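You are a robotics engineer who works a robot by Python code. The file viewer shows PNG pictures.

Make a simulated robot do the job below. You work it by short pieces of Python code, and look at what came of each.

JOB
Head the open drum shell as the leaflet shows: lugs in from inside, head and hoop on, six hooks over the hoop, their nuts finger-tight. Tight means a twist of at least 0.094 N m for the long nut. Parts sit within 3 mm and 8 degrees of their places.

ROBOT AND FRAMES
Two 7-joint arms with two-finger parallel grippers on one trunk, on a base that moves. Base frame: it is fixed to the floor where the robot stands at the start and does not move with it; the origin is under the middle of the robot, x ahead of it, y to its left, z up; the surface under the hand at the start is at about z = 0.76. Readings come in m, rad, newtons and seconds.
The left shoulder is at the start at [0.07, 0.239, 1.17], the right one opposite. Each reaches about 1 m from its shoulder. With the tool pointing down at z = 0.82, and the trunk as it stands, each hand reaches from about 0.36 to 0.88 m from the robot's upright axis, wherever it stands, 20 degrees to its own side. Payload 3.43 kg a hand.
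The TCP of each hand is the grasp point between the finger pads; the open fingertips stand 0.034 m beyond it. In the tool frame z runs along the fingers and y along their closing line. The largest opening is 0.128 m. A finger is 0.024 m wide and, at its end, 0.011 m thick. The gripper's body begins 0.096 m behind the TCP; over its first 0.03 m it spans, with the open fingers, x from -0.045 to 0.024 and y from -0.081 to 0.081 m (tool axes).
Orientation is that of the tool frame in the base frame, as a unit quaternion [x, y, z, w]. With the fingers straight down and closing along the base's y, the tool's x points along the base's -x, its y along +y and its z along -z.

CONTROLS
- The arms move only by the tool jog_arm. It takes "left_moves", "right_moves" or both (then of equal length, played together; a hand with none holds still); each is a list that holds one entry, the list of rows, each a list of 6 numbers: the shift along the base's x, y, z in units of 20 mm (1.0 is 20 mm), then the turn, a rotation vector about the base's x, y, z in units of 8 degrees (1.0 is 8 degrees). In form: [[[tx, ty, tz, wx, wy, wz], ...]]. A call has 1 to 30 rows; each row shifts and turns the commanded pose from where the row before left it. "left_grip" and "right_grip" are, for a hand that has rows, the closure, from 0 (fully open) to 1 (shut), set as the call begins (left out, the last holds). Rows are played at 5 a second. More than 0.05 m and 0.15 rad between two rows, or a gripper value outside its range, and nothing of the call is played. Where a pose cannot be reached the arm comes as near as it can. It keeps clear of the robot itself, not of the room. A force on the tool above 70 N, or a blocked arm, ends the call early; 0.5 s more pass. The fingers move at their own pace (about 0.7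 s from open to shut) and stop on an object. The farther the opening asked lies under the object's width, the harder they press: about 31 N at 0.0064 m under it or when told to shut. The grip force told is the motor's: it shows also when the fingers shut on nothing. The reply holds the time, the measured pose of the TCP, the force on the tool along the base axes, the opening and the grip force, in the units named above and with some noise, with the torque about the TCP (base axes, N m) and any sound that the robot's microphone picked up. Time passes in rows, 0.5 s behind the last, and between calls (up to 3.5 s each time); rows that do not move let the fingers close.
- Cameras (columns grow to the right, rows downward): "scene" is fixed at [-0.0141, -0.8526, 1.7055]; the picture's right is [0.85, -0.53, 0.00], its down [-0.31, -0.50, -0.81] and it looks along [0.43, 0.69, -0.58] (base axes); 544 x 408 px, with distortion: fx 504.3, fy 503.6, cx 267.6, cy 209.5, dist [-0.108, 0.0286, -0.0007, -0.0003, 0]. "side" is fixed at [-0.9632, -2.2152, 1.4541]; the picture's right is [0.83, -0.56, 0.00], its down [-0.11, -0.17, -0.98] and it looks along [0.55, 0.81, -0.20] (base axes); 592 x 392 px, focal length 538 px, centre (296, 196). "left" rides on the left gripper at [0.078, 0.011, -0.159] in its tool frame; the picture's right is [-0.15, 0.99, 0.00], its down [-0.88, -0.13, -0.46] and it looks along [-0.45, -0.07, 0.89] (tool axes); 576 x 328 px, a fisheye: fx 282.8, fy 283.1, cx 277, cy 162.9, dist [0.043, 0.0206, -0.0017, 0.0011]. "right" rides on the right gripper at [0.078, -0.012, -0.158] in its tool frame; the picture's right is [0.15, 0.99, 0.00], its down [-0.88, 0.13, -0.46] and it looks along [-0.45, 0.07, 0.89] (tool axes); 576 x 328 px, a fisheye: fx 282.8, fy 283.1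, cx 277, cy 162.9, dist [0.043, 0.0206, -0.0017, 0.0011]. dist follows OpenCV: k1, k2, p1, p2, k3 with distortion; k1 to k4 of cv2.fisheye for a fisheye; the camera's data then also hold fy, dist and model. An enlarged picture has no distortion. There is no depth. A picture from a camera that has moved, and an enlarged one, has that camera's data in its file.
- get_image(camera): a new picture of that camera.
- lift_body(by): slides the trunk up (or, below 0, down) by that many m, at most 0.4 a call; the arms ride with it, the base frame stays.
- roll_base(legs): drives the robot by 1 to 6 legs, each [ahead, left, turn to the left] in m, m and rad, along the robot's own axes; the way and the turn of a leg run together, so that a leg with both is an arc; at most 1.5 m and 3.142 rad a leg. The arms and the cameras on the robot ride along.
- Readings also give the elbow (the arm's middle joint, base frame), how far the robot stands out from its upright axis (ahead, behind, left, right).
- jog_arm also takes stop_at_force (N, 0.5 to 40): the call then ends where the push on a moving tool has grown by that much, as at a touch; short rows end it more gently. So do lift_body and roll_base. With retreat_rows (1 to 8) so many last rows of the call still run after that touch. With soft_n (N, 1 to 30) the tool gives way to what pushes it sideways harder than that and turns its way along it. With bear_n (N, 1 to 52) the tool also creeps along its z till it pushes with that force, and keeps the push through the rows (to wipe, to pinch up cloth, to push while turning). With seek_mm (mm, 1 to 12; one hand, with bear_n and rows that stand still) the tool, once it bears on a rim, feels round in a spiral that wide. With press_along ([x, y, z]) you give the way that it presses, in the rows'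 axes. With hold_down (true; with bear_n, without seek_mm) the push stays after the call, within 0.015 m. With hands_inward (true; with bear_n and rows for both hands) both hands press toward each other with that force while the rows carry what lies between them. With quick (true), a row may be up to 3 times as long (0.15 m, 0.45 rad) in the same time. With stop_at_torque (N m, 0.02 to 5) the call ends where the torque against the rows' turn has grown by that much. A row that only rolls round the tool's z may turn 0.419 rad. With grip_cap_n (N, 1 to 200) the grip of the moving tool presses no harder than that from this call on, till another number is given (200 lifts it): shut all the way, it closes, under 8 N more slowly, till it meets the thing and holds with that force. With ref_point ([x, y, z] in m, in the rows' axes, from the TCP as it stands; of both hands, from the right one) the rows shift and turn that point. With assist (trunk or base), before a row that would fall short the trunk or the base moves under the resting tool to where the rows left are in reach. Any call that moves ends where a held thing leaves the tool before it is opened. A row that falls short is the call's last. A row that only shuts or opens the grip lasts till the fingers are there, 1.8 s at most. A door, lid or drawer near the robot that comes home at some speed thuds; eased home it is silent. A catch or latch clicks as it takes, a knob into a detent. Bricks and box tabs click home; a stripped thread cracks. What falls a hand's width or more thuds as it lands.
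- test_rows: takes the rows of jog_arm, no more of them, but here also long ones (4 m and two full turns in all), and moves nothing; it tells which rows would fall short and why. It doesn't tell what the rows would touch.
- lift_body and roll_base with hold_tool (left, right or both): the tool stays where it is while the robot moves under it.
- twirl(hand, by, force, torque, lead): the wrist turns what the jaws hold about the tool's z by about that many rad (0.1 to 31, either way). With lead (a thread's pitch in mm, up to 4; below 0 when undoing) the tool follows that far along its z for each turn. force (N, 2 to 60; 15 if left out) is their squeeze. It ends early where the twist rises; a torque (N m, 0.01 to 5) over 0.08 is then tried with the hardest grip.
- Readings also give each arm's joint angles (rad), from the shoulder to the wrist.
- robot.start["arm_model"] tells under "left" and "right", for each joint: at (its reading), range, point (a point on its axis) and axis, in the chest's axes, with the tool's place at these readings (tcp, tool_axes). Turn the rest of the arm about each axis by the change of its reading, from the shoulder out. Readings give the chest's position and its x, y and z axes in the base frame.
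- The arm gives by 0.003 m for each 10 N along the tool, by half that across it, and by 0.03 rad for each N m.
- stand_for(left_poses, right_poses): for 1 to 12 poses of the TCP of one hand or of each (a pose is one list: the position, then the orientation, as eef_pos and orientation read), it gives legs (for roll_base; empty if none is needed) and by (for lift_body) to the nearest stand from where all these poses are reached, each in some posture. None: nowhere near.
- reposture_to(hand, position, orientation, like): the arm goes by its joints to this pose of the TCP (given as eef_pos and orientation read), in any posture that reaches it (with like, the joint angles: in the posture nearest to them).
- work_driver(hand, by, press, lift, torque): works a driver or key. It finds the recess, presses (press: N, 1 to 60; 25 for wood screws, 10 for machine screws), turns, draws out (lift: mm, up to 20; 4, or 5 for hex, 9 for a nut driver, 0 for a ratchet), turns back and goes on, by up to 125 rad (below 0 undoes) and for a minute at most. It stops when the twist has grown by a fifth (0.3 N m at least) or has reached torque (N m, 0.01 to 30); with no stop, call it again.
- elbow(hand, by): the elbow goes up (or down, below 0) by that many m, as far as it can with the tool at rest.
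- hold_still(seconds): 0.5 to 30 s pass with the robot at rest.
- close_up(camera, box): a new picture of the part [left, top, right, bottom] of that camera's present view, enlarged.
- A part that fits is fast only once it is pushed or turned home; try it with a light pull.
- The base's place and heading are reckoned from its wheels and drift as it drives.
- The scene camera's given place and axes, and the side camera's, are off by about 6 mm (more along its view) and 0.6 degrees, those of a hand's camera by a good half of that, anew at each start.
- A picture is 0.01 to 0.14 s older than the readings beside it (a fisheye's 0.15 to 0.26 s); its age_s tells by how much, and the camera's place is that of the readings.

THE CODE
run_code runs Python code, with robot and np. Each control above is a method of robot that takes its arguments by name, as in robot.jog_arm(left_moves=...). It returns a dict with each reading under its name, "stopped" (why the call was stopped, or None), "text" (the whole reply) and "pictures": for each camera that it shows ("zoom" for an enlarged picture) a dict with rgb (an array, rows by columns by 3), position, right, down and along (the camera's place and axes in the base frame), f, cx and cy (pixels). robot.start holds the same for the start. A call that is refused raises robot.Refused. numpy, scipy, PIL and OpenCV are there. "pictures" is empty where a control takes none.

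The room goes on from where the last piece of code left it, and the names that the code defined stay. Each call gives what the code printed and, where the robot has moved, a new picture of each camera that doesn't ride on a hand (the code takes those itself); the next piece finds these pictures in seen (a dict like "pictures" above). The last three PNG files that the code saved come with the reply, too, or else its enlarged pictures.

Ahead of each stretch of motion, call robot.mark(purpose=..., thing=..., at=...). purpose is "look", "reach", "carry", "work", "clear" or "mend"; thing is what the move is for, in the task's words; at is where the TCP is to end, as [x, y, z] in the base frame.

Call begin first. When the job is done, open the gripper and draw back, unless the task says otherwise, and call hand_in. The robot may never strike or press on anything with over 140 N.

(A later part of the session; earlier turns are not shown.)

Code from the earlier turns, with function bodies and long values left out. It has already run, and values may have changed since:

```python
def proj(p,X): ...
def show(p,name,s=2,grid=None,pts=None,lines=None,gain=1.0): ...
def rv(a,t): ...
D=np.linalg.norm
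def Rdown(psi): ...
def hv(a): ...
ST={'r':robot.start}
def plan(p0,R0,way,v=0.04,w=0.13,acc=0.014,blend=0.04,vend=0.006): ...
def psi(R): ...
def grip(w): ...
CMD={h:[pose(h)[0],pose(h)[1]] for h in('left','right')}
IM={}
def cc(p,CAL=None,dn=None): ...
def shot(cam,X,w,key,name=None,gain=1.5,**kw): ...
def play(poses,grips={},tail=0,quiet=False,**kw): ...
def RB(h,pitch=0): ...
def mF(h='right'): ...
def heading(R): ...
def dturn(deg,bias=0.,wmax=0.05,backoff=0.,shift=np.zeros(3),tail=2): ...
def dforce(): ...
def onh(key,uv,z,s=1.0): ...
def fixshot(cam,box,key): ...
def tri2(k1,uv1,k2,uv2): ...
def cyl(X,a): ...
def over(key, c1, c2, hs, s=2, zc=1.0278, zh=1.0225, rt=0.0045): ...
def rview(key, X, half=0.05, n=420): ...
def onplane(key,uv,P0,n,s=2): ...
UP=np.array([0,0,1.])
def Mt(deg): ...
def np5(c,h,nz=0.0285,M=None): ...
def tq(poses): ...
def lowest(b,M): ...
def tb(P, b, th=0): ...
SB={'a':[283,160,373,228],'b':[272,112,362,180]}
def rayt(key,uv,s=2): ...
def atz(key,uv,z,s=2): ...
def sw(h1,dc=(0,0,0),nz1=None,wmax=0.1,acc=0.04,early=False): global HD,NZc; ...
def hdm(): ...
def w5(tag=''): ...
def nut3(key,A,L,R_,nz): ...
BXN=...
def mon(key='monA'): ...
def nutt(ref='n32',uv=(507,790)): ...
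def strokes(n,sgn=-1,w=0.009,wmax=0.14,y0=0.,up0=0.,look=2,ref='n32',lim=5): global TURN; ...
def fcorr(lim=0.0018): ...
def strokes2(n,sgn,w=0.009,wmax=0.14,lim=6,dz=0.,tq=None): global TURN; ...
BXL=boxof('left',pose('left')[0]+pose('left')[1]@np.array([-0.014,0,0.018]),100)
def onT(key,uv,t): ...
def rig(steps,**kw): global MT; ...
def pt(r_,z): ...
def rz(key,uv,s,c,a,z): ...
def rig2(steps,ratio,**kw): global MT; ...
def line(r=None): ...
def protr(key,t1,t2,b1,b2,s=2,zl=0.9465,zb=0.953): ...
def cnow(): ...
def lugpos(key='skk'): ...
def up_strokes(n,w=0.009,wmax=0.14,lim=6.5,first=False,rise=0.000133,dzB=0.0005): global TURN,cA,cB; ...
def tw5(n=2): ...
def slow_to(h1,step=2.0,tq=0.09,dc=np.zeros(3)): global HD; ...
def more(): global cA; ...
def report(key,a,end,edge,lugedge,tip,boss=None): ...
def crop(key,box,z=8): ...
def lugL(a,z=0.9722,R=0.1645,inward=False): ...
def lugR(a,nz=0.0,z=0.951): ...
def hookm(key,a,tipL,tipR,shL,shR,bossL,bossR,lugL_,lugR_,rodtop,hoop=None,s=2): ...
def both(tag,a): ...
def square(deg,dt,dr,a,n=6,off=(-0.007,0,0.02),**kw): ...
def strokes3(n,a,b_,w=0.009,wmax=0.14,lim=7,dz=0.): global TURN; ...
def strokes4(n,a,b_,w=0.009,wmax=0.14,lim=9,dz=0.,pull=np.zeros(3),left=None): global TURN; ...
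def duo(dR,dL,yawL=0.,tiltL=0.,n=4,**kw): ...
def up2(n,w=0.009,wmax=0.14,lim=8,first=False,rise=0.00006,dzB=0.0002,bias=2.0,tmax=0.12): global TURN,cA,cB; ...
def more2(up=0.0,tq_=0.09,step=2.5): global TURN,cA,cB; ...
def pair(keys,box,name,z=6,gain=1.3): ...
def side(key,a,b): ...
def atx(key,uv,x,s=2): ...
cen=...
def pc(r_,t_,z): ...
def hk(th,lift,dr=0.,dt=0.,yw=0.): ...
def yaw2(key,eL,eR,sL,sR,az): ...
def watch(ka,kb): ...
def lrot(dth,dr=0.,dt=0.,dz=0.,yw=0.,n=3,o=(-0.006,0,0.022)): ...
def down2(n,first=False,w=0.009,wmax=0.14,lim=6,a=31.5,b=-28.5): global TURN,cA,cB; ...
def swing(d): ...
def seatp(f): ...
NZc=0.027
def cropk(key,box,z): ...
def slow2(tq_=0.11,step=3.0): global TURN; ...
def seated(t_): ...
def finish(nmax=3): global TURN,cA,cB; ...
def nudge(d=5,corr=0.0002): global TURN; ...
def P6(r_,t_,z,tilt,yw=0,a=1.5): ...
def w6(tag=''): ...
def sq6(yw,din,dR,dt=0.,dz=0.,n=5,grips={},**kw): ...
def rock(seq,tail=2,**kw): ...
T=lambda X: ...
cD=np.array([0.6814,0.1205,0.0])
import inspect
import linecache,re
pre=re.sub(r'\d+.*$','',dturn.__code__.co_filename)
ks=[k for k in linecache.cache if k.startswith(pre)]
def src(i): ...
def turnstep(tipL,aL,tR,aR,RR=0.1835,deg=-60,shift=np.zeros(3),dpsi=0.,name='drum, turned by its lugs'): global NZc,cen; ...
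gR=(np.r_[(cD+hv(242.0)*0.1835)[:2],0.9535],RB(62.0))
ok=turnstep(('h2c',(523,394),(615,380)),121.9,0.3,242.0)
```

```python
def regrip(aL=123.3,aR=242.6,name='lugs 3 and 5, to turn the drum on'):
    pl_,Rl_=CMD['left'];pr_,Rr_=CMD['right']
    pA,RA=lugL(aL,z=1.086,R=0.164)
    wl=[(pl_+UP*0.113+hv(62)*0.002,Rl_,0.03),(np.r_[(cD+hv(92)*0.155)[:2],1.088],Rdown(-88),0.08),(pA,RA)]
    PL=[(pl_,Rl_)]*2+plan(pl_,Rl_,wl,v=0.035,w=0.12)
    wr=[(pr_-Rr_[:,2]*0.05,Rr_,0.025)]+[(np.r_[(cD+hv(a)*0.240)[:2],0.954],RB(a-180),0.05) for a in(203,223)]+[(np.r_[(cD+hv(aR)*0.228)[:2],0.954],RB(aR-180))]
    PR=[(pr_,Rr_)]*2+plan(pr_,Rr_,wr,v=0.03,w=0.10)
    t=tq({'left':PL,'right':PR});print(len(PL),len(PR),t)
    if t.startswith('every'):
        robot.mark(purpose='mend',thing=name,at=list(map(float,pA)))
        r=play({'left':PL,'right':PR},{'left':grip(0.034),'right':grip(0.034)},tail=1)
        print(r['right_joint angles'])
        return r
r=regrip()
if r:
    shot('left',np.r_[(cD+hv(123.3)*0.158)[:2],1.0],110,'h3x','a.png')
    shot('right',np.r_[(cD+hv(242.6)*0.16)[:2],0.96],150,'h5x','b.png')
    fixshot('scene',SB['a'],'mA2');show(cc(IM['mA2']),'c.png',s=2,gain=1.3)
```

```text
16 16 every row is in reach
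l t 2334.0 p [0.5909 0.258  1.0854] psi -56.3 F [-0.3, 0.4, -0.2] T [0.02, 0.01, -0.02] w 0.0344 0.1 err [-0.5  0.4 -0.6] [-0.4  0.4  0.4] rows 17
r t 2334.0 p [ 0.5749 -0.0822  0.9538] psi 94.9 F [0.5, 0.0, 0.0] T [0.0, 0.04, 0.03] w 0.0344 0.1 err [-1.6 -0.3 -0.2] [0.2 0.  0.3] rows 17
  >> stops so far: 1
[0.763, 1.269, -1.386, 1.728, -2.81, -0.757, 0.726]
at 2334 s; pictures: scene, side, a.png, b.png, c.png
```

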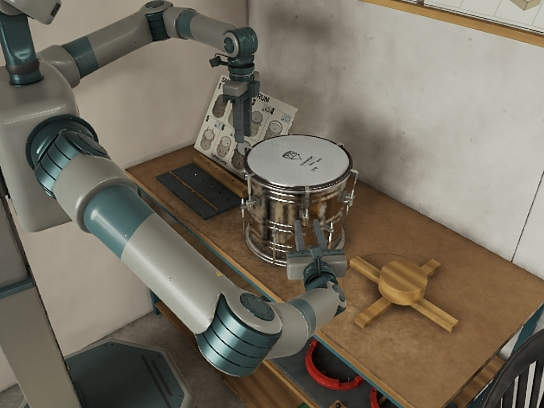

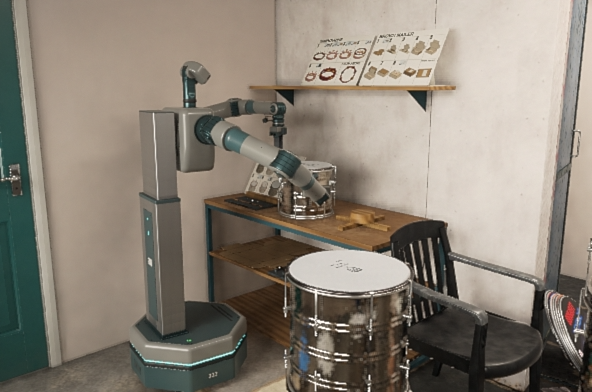

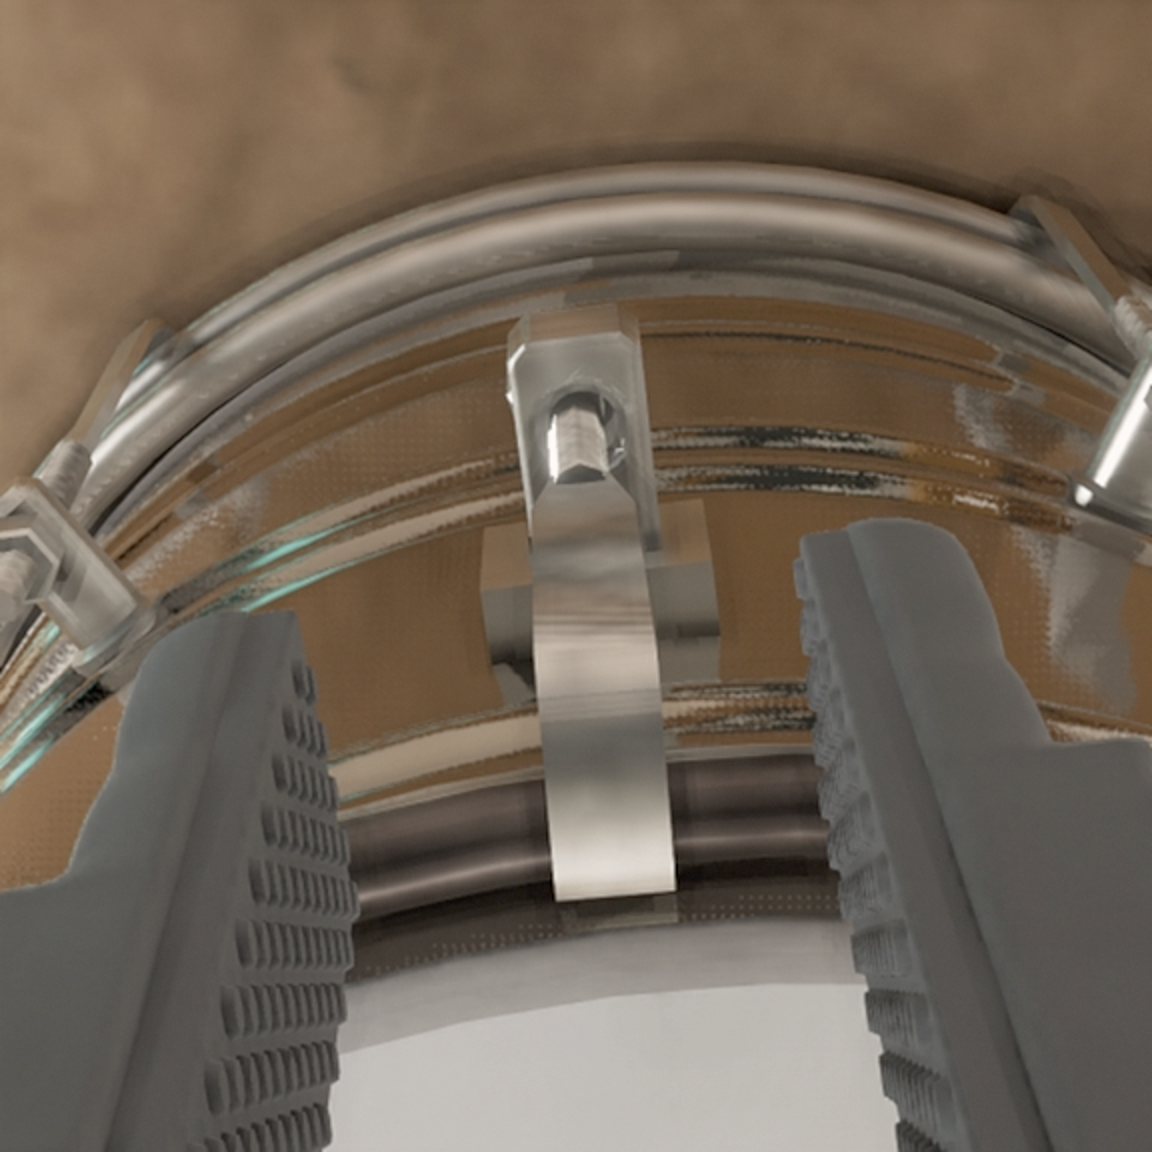

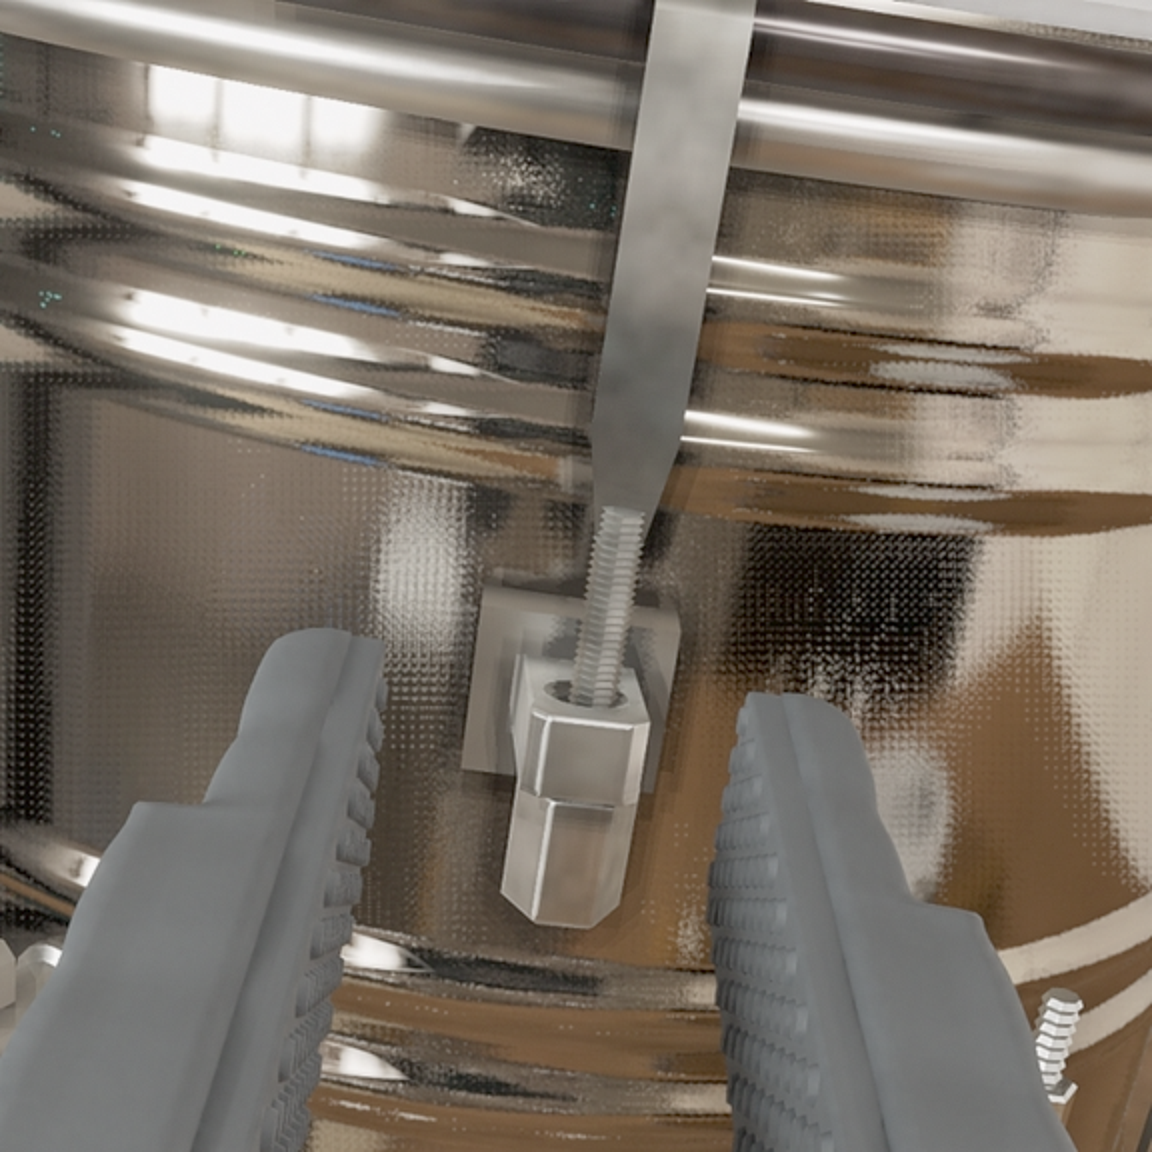

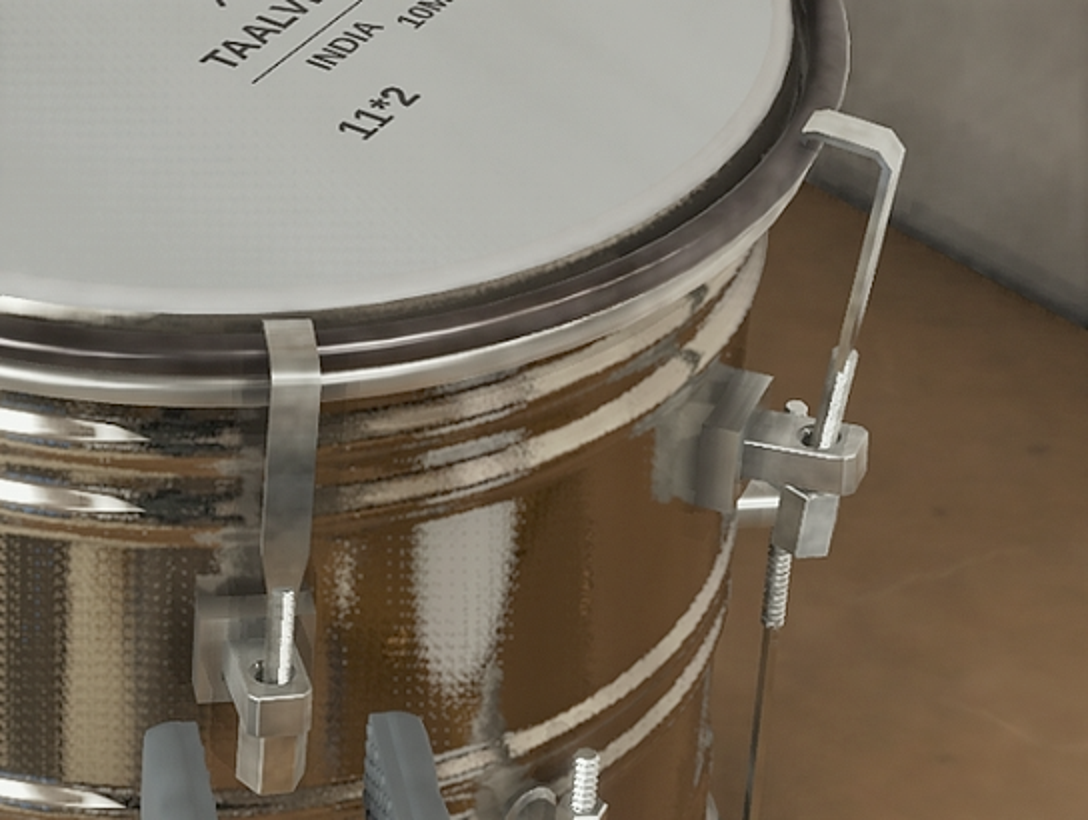

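```python
report('h3x',123.3,[(557,900),(676,890)],[(654,660),(674,865)],[(660,548),(638,320)],[(527,317),(618,303)])
for uv,z,n in[((668,757),1.021,'hoop out'),((543,772),1.021,'hoop out'),((482,593),0.953,'boss L'),((710,560),0.953,'boss R')]:
    print(n,cyl(onh('h3x',uv,z,2),123.3))
for uv,z,n in[((484,590),0.953,'boss L'),((680,622),0.953,'boss R'),((462,770),0.931,'boss bl'),((653,793),0.931,'boss br'),((545,716),0.9485,'tip'),((636,724),0.9485,'tip')]:
    print(n,cyl(onh('h5x',uv,z,2),242.6))
print(cyl(IM['h5x']['tcp'],242.6))
```

```text
h3x width 9.9 ang 122.8 R 140.8 yaw(ccw) -2.0
  side edge yaw -1.6
  claw end r 140.8 t -1.3 z 1027.8
  lug yaw -1.5  at boss r 143.8 t -7.9 z 947.5 tip r 170.7 t -1.9 z 948.5 stands out 26.9
hoop out r 149.7 t -6.9 z 1021.0
hoop out r 149.8 t 3.7 z 1021.0
boss L r 143.3 t 11.5 z 953.0
boss R r 143.6 t -13.0 z 953.0
boss L r 138.5 t -11.4 z 953.0
boss R r 140.4 t 13.6 z 953.0
boss bl r 145.1 t -11.3 z 931.0
boss br r 144.3 t 13.6 z 931.0
tip r 167.7 t -2.4 z 948.5
tip r 166.4 t 8.2 z 948.5
r 229.2 t -1.7 z 952.7
at 2334 s; pictures: none, as the robot has not moved
```

```python
fixshot('left',[int(v) for v in (lambda uv:(uv[0]-25,uv[1]-25,uv[0]+25,uv[1]+25))(proj(cc(IM['h3x']['raw']),np.r_[(cD+hv(123)*0.158)[:2],0.9485])[0])],'h3y');show(cc(IM['h3y']),'a.png',2,gain=1.3)
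```

```text
at 2334 s; pictures: a.png
```

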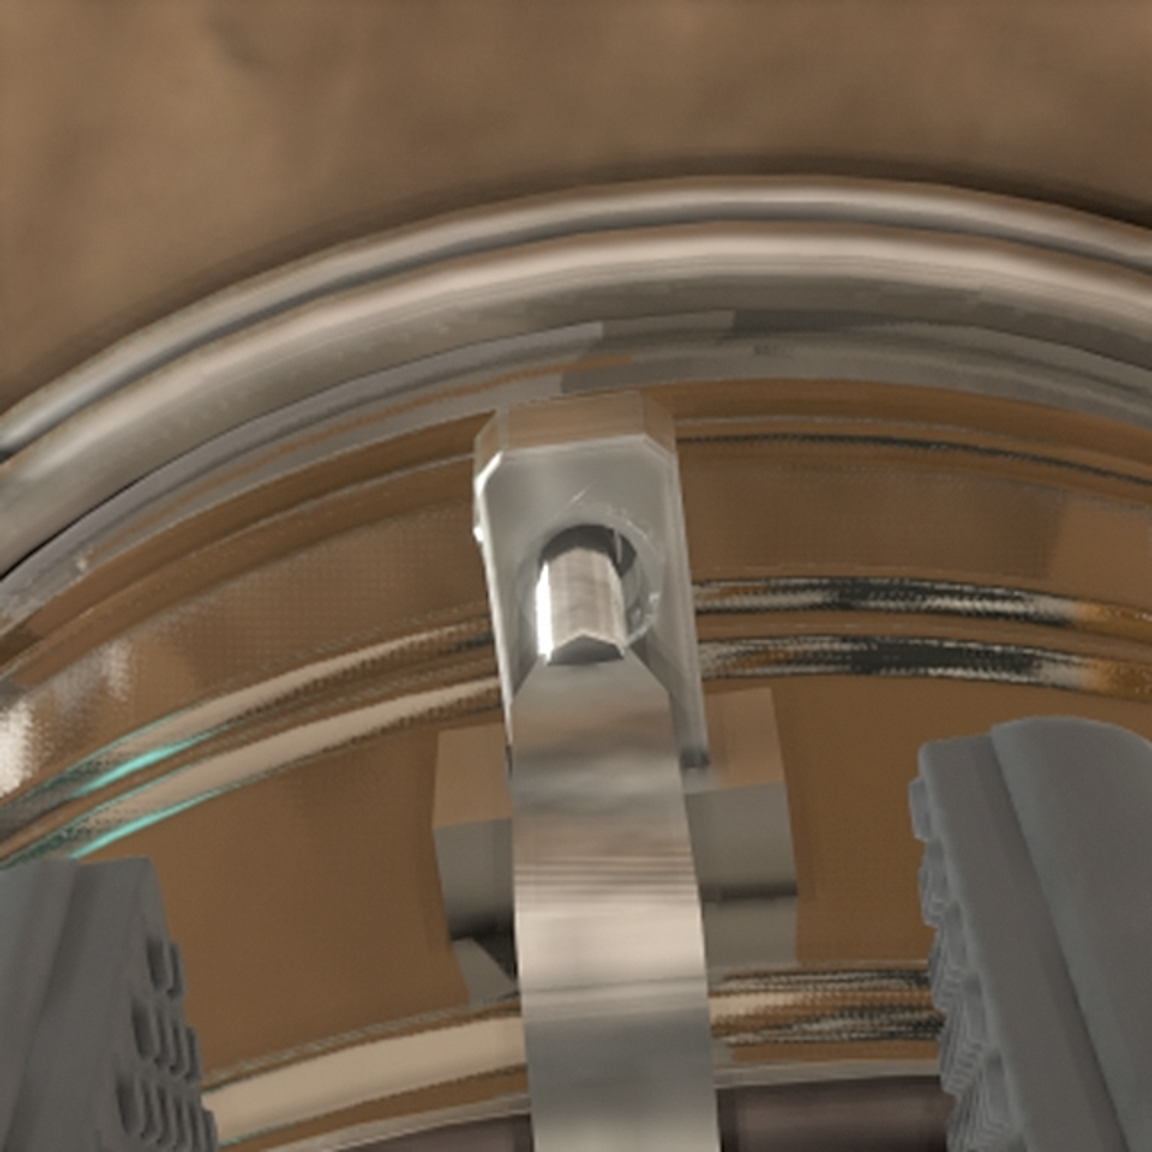

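```python
report('h3y',123.3,[(557,900),(676,890)],[(654,660),(674,865)],[(706,760),(674,460)],[(498,455),(645,436)])
ok=turnstep(('h3y',(498,455),(645,436)),122.7,0.0,243.3,RR=0.1845,deg=-61)
print(ok)
```

```text
h3y width 6.2 ang 122.3 R 163.5 yaw(ccw) -1.7
  side edge yaw -1.7
  claw end r 163.5 t -2.9 z 1027.8
  lug yaw -1.0  at boss r 144.0 t -7.9 z 947.5 tip r 167.7 t -1.5 z 948.5 stands out 23.7
left shift [  -0.1    1.  -135.6] r 164.9 t 1.2 z 971.8 right r 184.5 t -0.0 z 953.5
every row is in reach
left ang 123.1 F out 1.4 ccw -1.3 z 0.6 T [0.07, -0.06, 0.05] w 0.0133 
right ang 243.3 F out 1.4 ccw 0.9 z 1.0 T [-0.02, 0.05, -0.04] w 0.0131 
left ang 62.9 F out 2.2 ccw 1.5 z 0.9 T [0.12, 0.05, -0.09] w 0.0133 
right ang 183.1 F out 0.1 ccw 1.3 z 0.1 T [-0.04, -0.01, -0.01] w 0.0131 
2342.8 None [0.159, 0.572, -1.147, 2.391, -1.082, -1.285, -1.909] [1.566, 0.169, -1.676, 1.068, 1.616, -1.485, -1.15]
True
at 2343 s; pictures: scene, side
```

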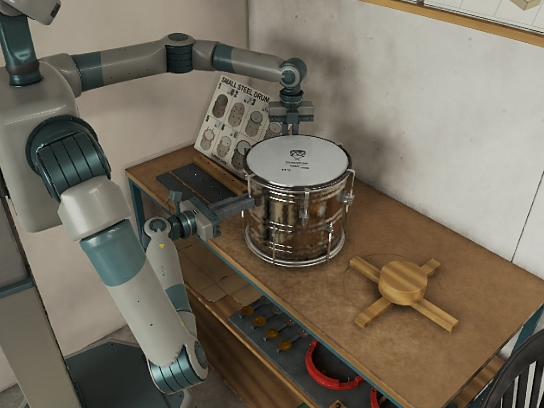

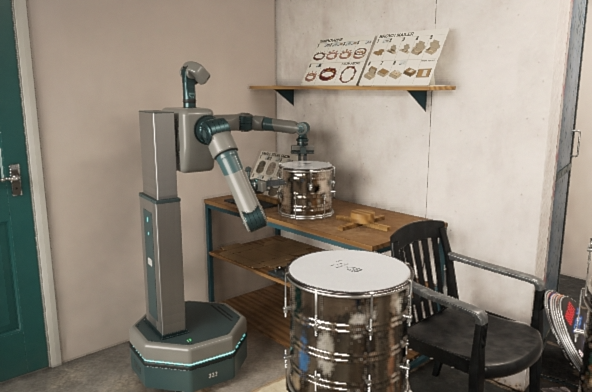

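```python
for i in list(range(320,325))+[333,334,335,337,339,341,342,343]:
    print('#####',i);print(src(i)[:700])
A=242.3;out=hv(A);tan=hv(A+90)
pr_,Rr_=CMD['right']
c=pc(157,0,920)
wr=[(pr_-Rr_[:,2]*0.05,Rr_)]+[(np.r_[(cD+hv(a)*0.240)[:2],z],RB(a-180)) for a,z in((203,0.945),(223,0.932))]+[(pc(224,0,921),RB(62))]
print(tq({'right':wr+[np5(c,h,0.027,np.eye(3)) for h in(62,50,38,26,38,50,62,70,78,86)]}))
```

```text
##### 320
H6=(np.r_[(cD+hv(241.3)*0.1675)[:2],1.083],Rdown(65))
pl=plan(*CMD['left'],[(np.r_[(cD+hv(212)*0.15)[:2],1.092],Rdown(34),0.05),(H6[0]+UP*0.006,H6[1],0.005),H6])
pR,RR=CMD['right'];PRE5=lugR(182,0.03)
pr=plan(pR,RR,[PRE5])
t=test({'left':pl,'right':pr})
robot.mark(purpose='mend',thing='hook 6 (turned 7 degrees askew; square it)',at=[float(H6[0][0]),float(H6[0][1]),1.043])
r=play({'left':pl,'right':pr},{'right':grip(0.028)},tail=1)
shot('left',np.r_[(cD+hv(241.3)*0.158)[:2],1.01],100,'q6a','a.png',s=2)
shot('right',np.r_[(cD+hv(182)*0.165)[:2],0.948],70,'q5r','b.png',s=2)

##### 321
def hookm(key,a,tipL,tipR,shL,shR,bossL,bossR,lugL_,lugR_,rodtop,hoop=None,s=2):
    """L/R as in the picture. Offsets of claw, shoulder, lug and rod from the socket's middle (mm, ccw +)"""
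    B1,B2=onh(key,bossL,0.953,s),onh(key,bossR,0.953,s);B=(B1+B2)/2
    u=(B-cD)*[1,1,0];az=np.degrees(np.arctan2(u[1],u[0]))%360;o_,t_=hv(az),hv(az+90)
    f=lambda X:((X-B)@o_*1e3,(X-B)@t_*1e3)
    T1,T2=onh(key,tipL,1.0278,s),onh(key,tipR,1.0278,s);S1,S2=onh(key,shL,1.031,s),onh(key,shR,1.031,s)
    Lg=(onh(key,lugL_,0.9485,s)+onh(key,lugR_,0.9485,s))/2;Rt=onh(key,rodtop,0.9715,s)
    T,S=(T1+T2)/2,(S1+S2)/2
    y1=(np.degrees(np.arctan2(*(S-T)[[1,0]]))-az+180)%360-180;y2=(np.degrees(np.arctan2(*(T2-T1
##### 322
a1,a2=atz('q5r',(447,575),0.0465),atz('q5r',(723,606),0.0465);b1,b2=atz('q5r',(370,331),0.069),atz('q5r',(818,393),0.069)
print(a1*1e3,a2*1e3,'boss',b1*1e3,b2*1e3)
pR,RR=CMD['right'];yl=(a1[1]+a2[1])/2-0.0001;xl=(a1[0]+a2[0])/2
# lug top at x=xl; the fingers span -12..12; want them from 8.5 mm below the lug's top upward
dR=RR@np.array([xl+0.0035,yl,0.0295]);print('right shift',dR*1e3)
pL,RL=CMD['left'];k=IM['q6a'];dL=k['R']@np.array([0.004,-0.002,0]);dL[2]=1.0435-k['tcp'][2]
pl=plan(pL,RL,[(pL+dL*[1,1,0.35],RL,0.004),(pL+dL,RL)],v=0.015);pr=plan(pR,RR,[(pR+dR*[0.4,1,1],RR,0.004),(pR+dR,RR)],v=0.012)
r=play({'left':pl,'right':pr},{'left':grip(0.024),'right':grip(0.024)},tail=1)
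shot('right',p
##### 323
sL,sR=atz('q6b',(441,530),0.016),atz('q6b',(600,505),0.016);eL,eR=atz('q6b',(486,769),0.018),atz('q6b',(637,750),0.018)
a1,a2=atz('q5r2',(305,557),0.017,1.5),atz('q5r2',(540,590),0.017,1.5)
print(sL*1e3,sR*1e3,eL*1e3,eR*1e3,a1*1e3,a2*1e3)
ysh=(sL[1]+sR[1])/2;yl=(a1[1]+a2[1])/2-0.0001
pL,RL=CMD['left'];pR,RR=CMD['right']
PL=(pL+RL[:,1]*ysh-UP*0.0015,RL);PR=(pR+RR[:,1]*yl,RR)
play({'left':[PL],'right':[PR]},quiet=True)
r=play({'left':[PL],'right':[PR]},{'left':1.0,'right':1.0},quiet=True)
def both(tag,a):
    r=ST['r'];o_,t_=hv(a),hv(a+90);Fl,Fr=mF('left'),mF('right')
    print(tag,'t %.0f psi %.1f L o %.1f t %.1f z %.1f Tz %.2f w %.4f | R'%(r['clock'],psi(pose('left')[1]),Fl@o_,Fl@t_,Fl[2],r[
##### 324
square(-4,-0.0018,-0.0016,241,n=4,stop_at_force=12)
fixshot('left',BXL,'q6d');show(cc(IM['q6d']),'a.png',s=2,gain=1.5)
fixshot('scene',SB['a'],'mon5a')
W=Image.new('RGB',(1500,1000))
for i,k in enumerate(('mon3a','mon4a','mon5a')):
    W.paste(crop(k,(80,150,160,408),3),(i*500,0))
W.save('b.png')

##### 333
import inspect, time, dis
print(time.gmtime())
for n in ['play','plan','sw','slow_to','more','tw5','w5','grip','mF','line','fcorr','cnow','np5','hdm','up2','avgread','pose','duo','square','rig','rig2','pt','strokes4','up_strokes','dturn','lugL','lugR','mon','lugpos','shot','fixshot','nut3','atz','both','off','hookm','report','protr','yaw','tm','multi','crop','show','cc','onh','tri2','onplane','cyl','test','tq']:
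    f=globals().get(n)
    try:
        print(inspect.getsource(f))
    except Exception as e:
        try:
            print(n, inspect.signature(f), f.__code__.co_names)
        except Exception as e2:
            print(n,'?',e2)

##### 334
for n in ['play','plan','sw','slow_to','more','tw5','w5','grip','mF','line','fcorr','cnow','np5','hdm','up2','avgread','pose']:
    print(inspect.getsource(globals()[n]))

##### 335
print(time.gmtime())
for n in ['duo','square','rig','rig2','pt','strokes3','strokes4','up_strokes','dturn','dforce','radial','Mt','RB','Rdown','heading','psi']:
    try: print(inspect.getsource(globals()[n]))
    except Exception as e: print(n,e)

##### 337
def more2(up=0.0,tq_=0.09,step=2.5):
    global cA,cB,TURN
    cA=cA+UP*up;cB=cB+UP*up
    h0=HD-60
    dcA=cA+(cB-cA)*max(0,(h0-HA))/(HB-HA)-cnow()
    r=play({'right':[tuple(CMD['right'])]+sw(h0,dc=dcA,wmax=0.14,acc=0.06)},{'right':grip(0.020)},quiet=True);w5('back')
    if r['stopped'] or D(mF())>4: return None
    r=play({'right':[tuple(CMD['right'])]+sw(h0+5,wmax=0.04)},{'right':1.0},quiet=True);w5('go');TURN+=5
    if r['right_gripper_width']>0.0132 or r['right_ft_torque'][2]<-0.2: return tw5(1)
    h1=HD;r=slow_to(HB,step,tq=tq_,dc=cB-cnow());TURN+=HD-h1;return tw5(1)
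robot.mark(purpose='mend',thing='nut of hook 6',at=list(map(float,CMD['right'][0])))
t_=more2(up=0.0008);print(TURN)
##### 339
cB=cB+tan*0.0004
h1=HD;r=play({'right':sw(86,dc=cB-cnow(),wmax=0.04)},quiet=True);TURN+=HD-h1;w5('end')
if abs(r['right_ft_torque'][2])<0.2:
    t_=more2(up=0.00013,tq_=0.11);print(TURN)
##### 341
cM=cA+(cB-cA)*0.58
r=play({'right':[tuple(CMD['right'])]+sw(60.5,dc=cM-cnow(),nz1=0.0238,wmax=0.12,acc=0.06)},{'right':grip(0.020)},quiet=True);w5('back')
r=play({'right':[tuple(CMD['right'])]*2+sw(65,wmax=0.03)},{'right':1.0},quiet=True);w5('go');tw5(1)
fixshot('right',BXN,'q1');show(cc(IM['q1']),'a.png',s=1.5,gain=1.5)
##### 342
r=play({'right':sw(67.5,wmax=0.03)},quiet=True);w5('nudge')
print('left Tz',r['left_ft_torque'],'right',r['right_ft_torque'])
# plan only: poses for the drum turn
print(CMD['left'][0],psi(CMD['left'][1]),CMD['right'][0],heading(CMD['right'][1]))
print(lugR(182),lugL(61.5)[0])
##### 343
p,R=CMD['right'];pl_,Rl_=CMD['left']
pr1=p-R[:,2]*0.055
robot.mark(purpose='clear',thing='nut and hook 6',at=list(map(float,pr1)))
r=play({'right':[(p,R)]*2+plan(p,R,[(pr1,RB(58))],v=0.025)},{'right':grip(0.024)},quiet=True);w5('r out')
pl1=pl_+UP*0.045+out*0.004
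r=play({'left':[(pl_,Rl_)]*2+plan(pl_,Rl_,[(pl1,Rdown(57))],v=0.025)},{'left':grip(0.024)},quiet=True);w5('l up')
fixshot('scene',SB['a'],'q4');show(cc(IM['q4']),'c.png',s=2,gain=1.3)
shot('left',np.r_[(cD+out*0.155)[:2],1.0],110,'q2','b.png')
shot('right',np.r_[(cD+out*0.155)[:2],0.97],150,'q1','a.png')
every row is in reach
at 2343 s; pictures: scene, side
```

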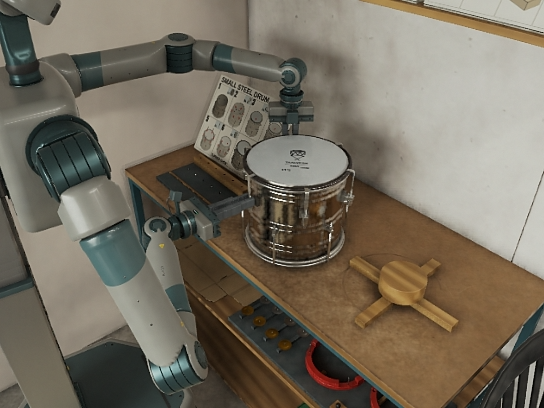

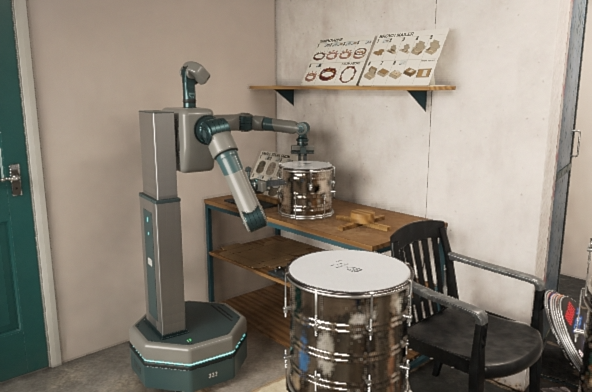

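```python
A=242.3;out=hv(A);tan=hv(A+90);MT=np.eye(3)
pl_,Rl_=CMD['left'];pr_,Rr_=CMD['right']
pA=pc(171,0,1084);RA=Rdown(62.3)
wl=[(pl_+UP*0.116+hv(62)*0.002,Rl_,0.03),(np.r_[(cD+hv(115)*0.10)[:2],1.094],Rdown(-58),0.08),(np.r_[(cD+hv(195)*0.10)[:2],1.094],Rdown(2),0.08),(pA,RA)]
PL=[(pl_,Rl_)]*2+plan(pl_,Rl_,wl,v=0.04,w=0.14)
wr=[(pr_-Rr_[:,2]*0.05,Rr_,0.025)]+[(np.r_[(cD+hv(a)*0.240)[:2],z],RB(a-180),0.05) for a,z in((203,0.945),(223,0.932))]+[(pc(216,0,920),RB(62.3))]
PR=[(pr_,Rr_)]*2+plan(pr_,Rr_,wr,v=0.022,w=0.075)
print(len(PL),len(PR))
t=tq({'left':PL[:30],'right':PR[:30]});print(t)
if t.startswith('every'):
    robot.mark(purpose='mend',thing='hook 6 and its nut',at=list(map(float,pA)))
    r=play({'left':PL,'right':PR},{'left':grip(0.030),'right':grip(0.028)},tail=2)
    print(r['right_joint angles'],r['left_joint angles'])
    shot('left',pc(158,0,1005),100,'u6a','a.png')
    shot('right',pc(157,0,935),80,'u6b','b.png')
    fixshot('scene',SB['a'],'mA0');show(cc(IM['mA0']),'c.png',s=2,gain=1.3)
```

```text
30 19
every row is in reach
l t 2350.2 p [ 0.6019 -0.0303  1.0823] psi 62.9 F [-0.03, -0.2, 0.55] T [0.0, 0.02, -0.01] w 0.0303 0.1 err [-0.   0.6 -1.7] [-0.2 -0.5  0.6] rows 32
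r t 2350.2 p [ 0.5803 -0.0709  0.9191] psi -180.0 F [0.18, -0.01, 0.34] T [-0.01, -0.01, 0.0] w 0.0284 0.1 err [-0.7 -0.2 -0.9] [0.  0.  0.4] rows 32
  >> stops so far: 1
[0.773, 1.21, -1.452, 1.674, -2.772, -0.766, 0.648] [1.847, -0.367, -1.798, 0.958, 1.96, -1.452, 2.37]
at 2350 s; pictures: scene, side, a.png, b.png, c.png
```

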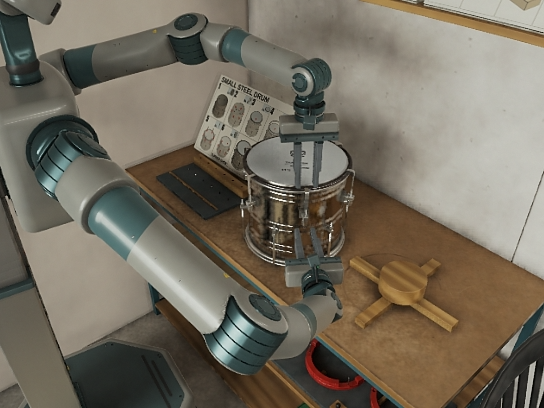

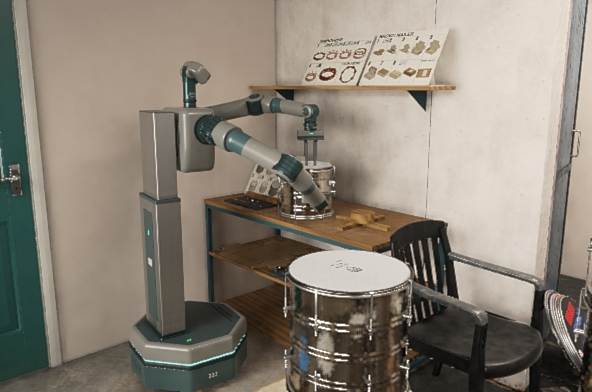

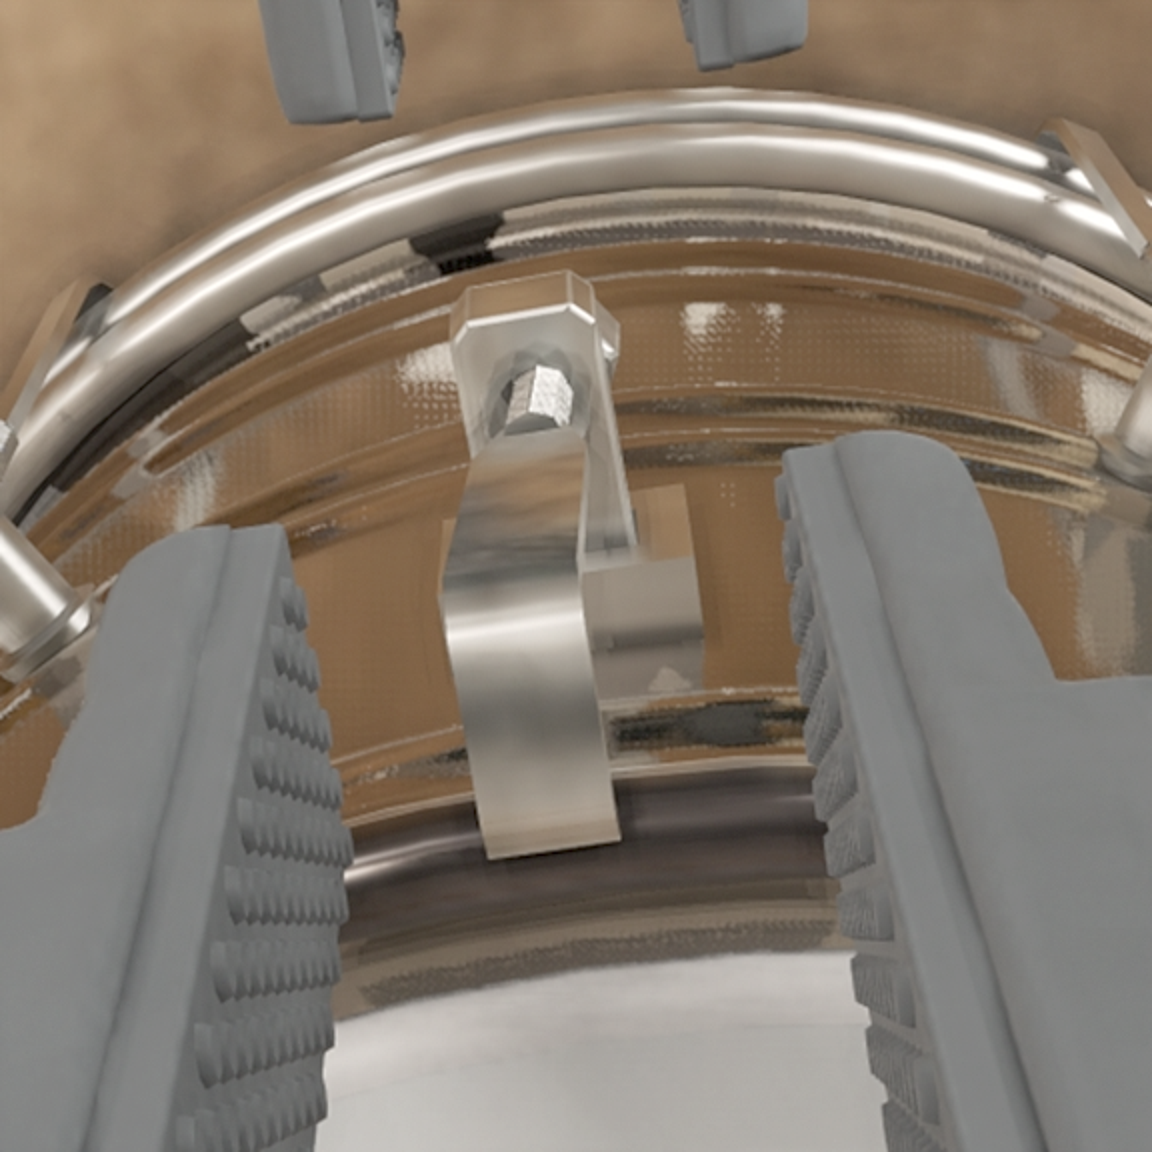

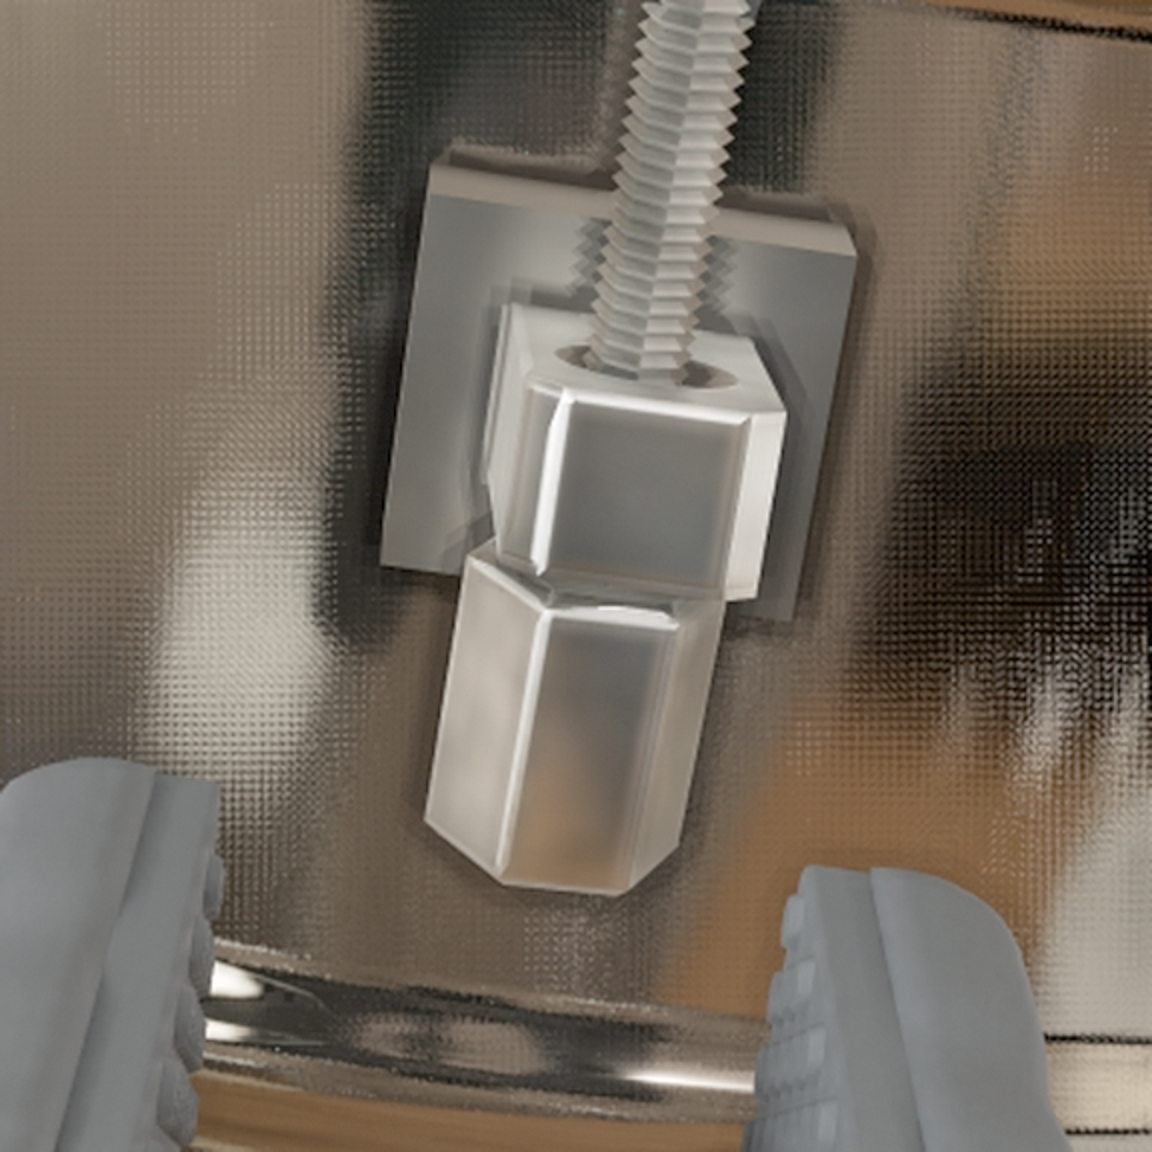

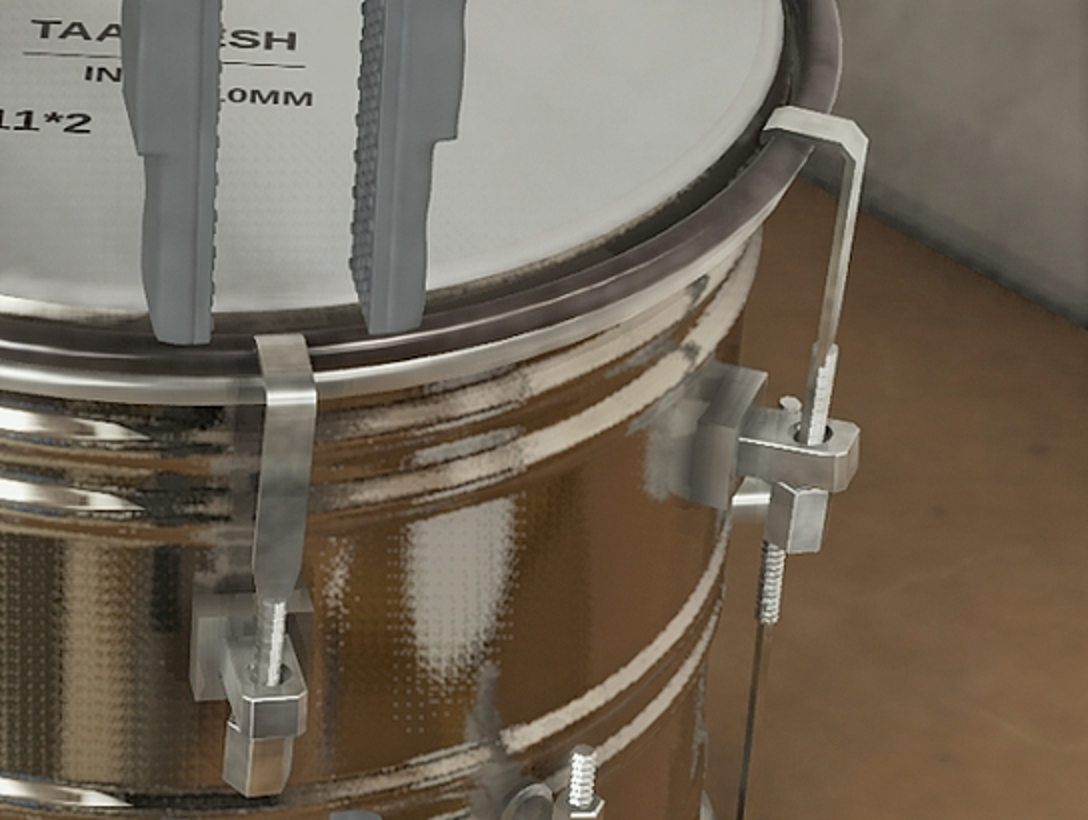

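```python
for n_,a,b in[('tip CW',(570,393),(573,305)),('tip CCW',(748,420),(466,322)),('boss CW',(428,193),(695,558)),('boss CCW',(856,256),(441,592)),('nut CW top',(468,557),(618,350))]:
    X,e=tri2('u6b',a,'u6a',b);print(n_,cyl(X,A),'%.1f'%(e*1e3))
report('u6a',A,[(489,858),(620,838)],[(585,620),(616,810)],[(637,545),(596,330)],[(466,322),(573,305)])
for uv,z,n in[((612,778),1.021,'hoop out'),((472,798),1.021,'hoop out'),((695,558),0.953,'boss'),((441,592),0.953,'boss'),((447,640),1.029,'sh CCW'),((584,622),1.029,'sh CW'),((545,425),0.9715,'rod top'),((545,385),0.9475,'rod at lug'),((600,968),1.022,'head edge')]:
    print(n,cyl(onh('u6a',uv,z,2),A))
k=IM['u6a'];print('tcpL',cyl(k['tcp'],A),'cmd',cyl(CMD['left'][0],A),psi(k['R']))
k=IM['u6b'];print('tcpR',cyl(k['tcp'],A),'cmd',cyl(CMD['right'][0],A),heading(k['R']))
from scipy.optimize import least_squares
def hexfit(key,bot,top,r0,first=-90):
    cam=cc(IM[key])
    def pts(q):
        c=pc(q[0],q[1],q[2]);M=rv(tan,np.radians(q[4]))@rv(out,np.radians(q[5]))
        P=[c+M@(hv(A+q[3]+first+60*i)*q[7]*1e-3) for i in range(len(bot))]+[c+M@(hv(A+q[3]+first+60*i)*q[7]*1e-3+UP*q[6]*1e-3) for i in range(len(top))]
        return (proj(cam,np.array(P))+.5)*2-.5
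    f=lambda q:np.r_[(pts(q)-np.array(bot+top)).ravel()/3,(q[0]-r0)/0.3,(q[4]-4)/1,(q[7]-7.45)/0.3]
    s=least_squares(f,[r0,0,920,0,4,0,16,7.45]);print('r t zbot phi tilt roll len Rc',s.x.round(2),np.abs(s.fun).max().round(1));return s.x
q=hexfit('u6b',[(426,820),(503,882),(620,893),(678,845)],[(468,557),(545,612),(678,622),(722,600)],157)
```

```text
tip CW r 165.7 t -2.2 z 948.6 0.8
tip CCW r 165.4 t 7.7 z 948.5 1.4
boss CW r 140.8 t -11.0 z 952.8 1.3
boss CCW r 140.7 t 13.9 z 952.9 0.9
nut CW top r 157.4 t -6.0 z 936.6 1.3
u6a width 9.9 ang 243.4 R 146.7 yaw(ccw) 0.7
  side edge yaw 1.4
  claw end r 146.6 t 2.8 z 1027.8
  lug yaw 3.2  at boss r 141.0 t -4.9 z 947.5 tip r 165.6 t 3.3 z 948.5 stands out 24.6
hoop out r 148.7 t -1.9 z 1021.0
hoop out r 148.5 t 8.9 z 1021.0
boss r 140.9 t -10.4 z 953.0
boss r 140.8 t 14.4 z 953.0
sh CCW r 164.5 t 8.2 z 1029.0
sh CW r 164.6 t -1.7 z 1029.0
rod top r 161.6 t 1.4 z 971.5
rod at lug r 158.1 t 1.9 z 947.5
head edge r 133.3 t 1.0 z 1022.0
tcpL r 169.9 t -0.7 z 1083.0 cmd r 171.0 t -0.0 z 1084.0 62.8614213018423
tcpR r 216.6 t -2.6 z 918.7 cmd r 216.0 t -0.0 z 920.0 62.71802669041504
r t zbot phi tilt roll len Rc [157.     0.38 920.82   6.83   4.1   -1.15  16.06   7.34] 2.7
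at 2350 s; pictures: none, as the robot has not moved
```

```python
k=IM['u6b'];X=pc(156.9,0.4,919.8);xt=k['R'].T@(X-k['tcp']);pr_,Rr_=CMD['right'];c=pr_+Rr_@xt;print('nut tool',(xt*1e3).round(1),cyl(c,A))
c=(c+X)/2+tan*0.0004;c[2]=0.9203;print(cyl(c,A))
k=IM['u6a'];pl_,Rl_=CMD['left'];Xs=pc(162.7,3.0,1016);Xc=Xs+(pl_-k['tcp'])*[0.5,0.5,0]
Rn=Mt(3)@Rdown(63.0);pn=Xc-Rn@np.array([-0.007,0,0.020]);print('left',cyl(pn,A))
MT=Mt(4.0);NZc=0.0270;HD=39.0
g=np5(c,HD,NZc,MT)
PR=plan(pr_,Rr_,[(g[0]-g[1][:,2]*0.016,g[1],0.008),g],v=0.012,w=0.07)
PL=plan(pl_,Rl_,[(pn-Rn[:,2]*0.025,Rn,0.01),(pn,Rn)],v=0.012)
t=tq({'left':PL,'right':PR+[np5(c,h,NZc,MT) for h in(26,45,65,86)]});print(len(PL),len(PR),t)
if t.startswith('every'):
    robot.mark(purpose='mend',thing='hook 6 and its nut, to slacken it',at=list(map(float,g[0])))
    r=play({'left':PL,'right':PR},{'left':grip(0.020),'right':grip(0.022)},tail=2,quiet=True);w5('in')
    fixshot('right',BXN,'v0');show(cc(IM['v0']),'a.png',s=2,gain=1.5)
    fixshot('left',BXL,'w0');show(cc(IM['w0']),'b.png',s=2,gain=1.5)
    fixshot('scene',SB['a'],'mA1');fixshot('scene',SB['b'],'mB0');show(cc(IM['mB0']),'c.png',s=2,gain=1.3)
```

```text
nut tool [ 1.2  3.4 59.7] r 156.3 t 3.4 z 921.2
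r 156.6 t 2.3 z 920.3
left r 171.3 t 3.4 z 1035.6
5 8 every row is in reach
in t 2352 hd 39.1 Fr o 0.0 t -0.0 z -0.0 Tz -0.00 roll 0.02 pit 0.00| Fl o 0.1 t 0.1 z 0.5 Tl 0.01| w 0.0226 wl 0.0207 err [-1.8  0.8 -0.7] [ 0.  -0.2  0.1] J567 [-1.983, -0.473, -0.229]
at 2352 s; pictures: scene, side, a.png, b.png, c.png
```

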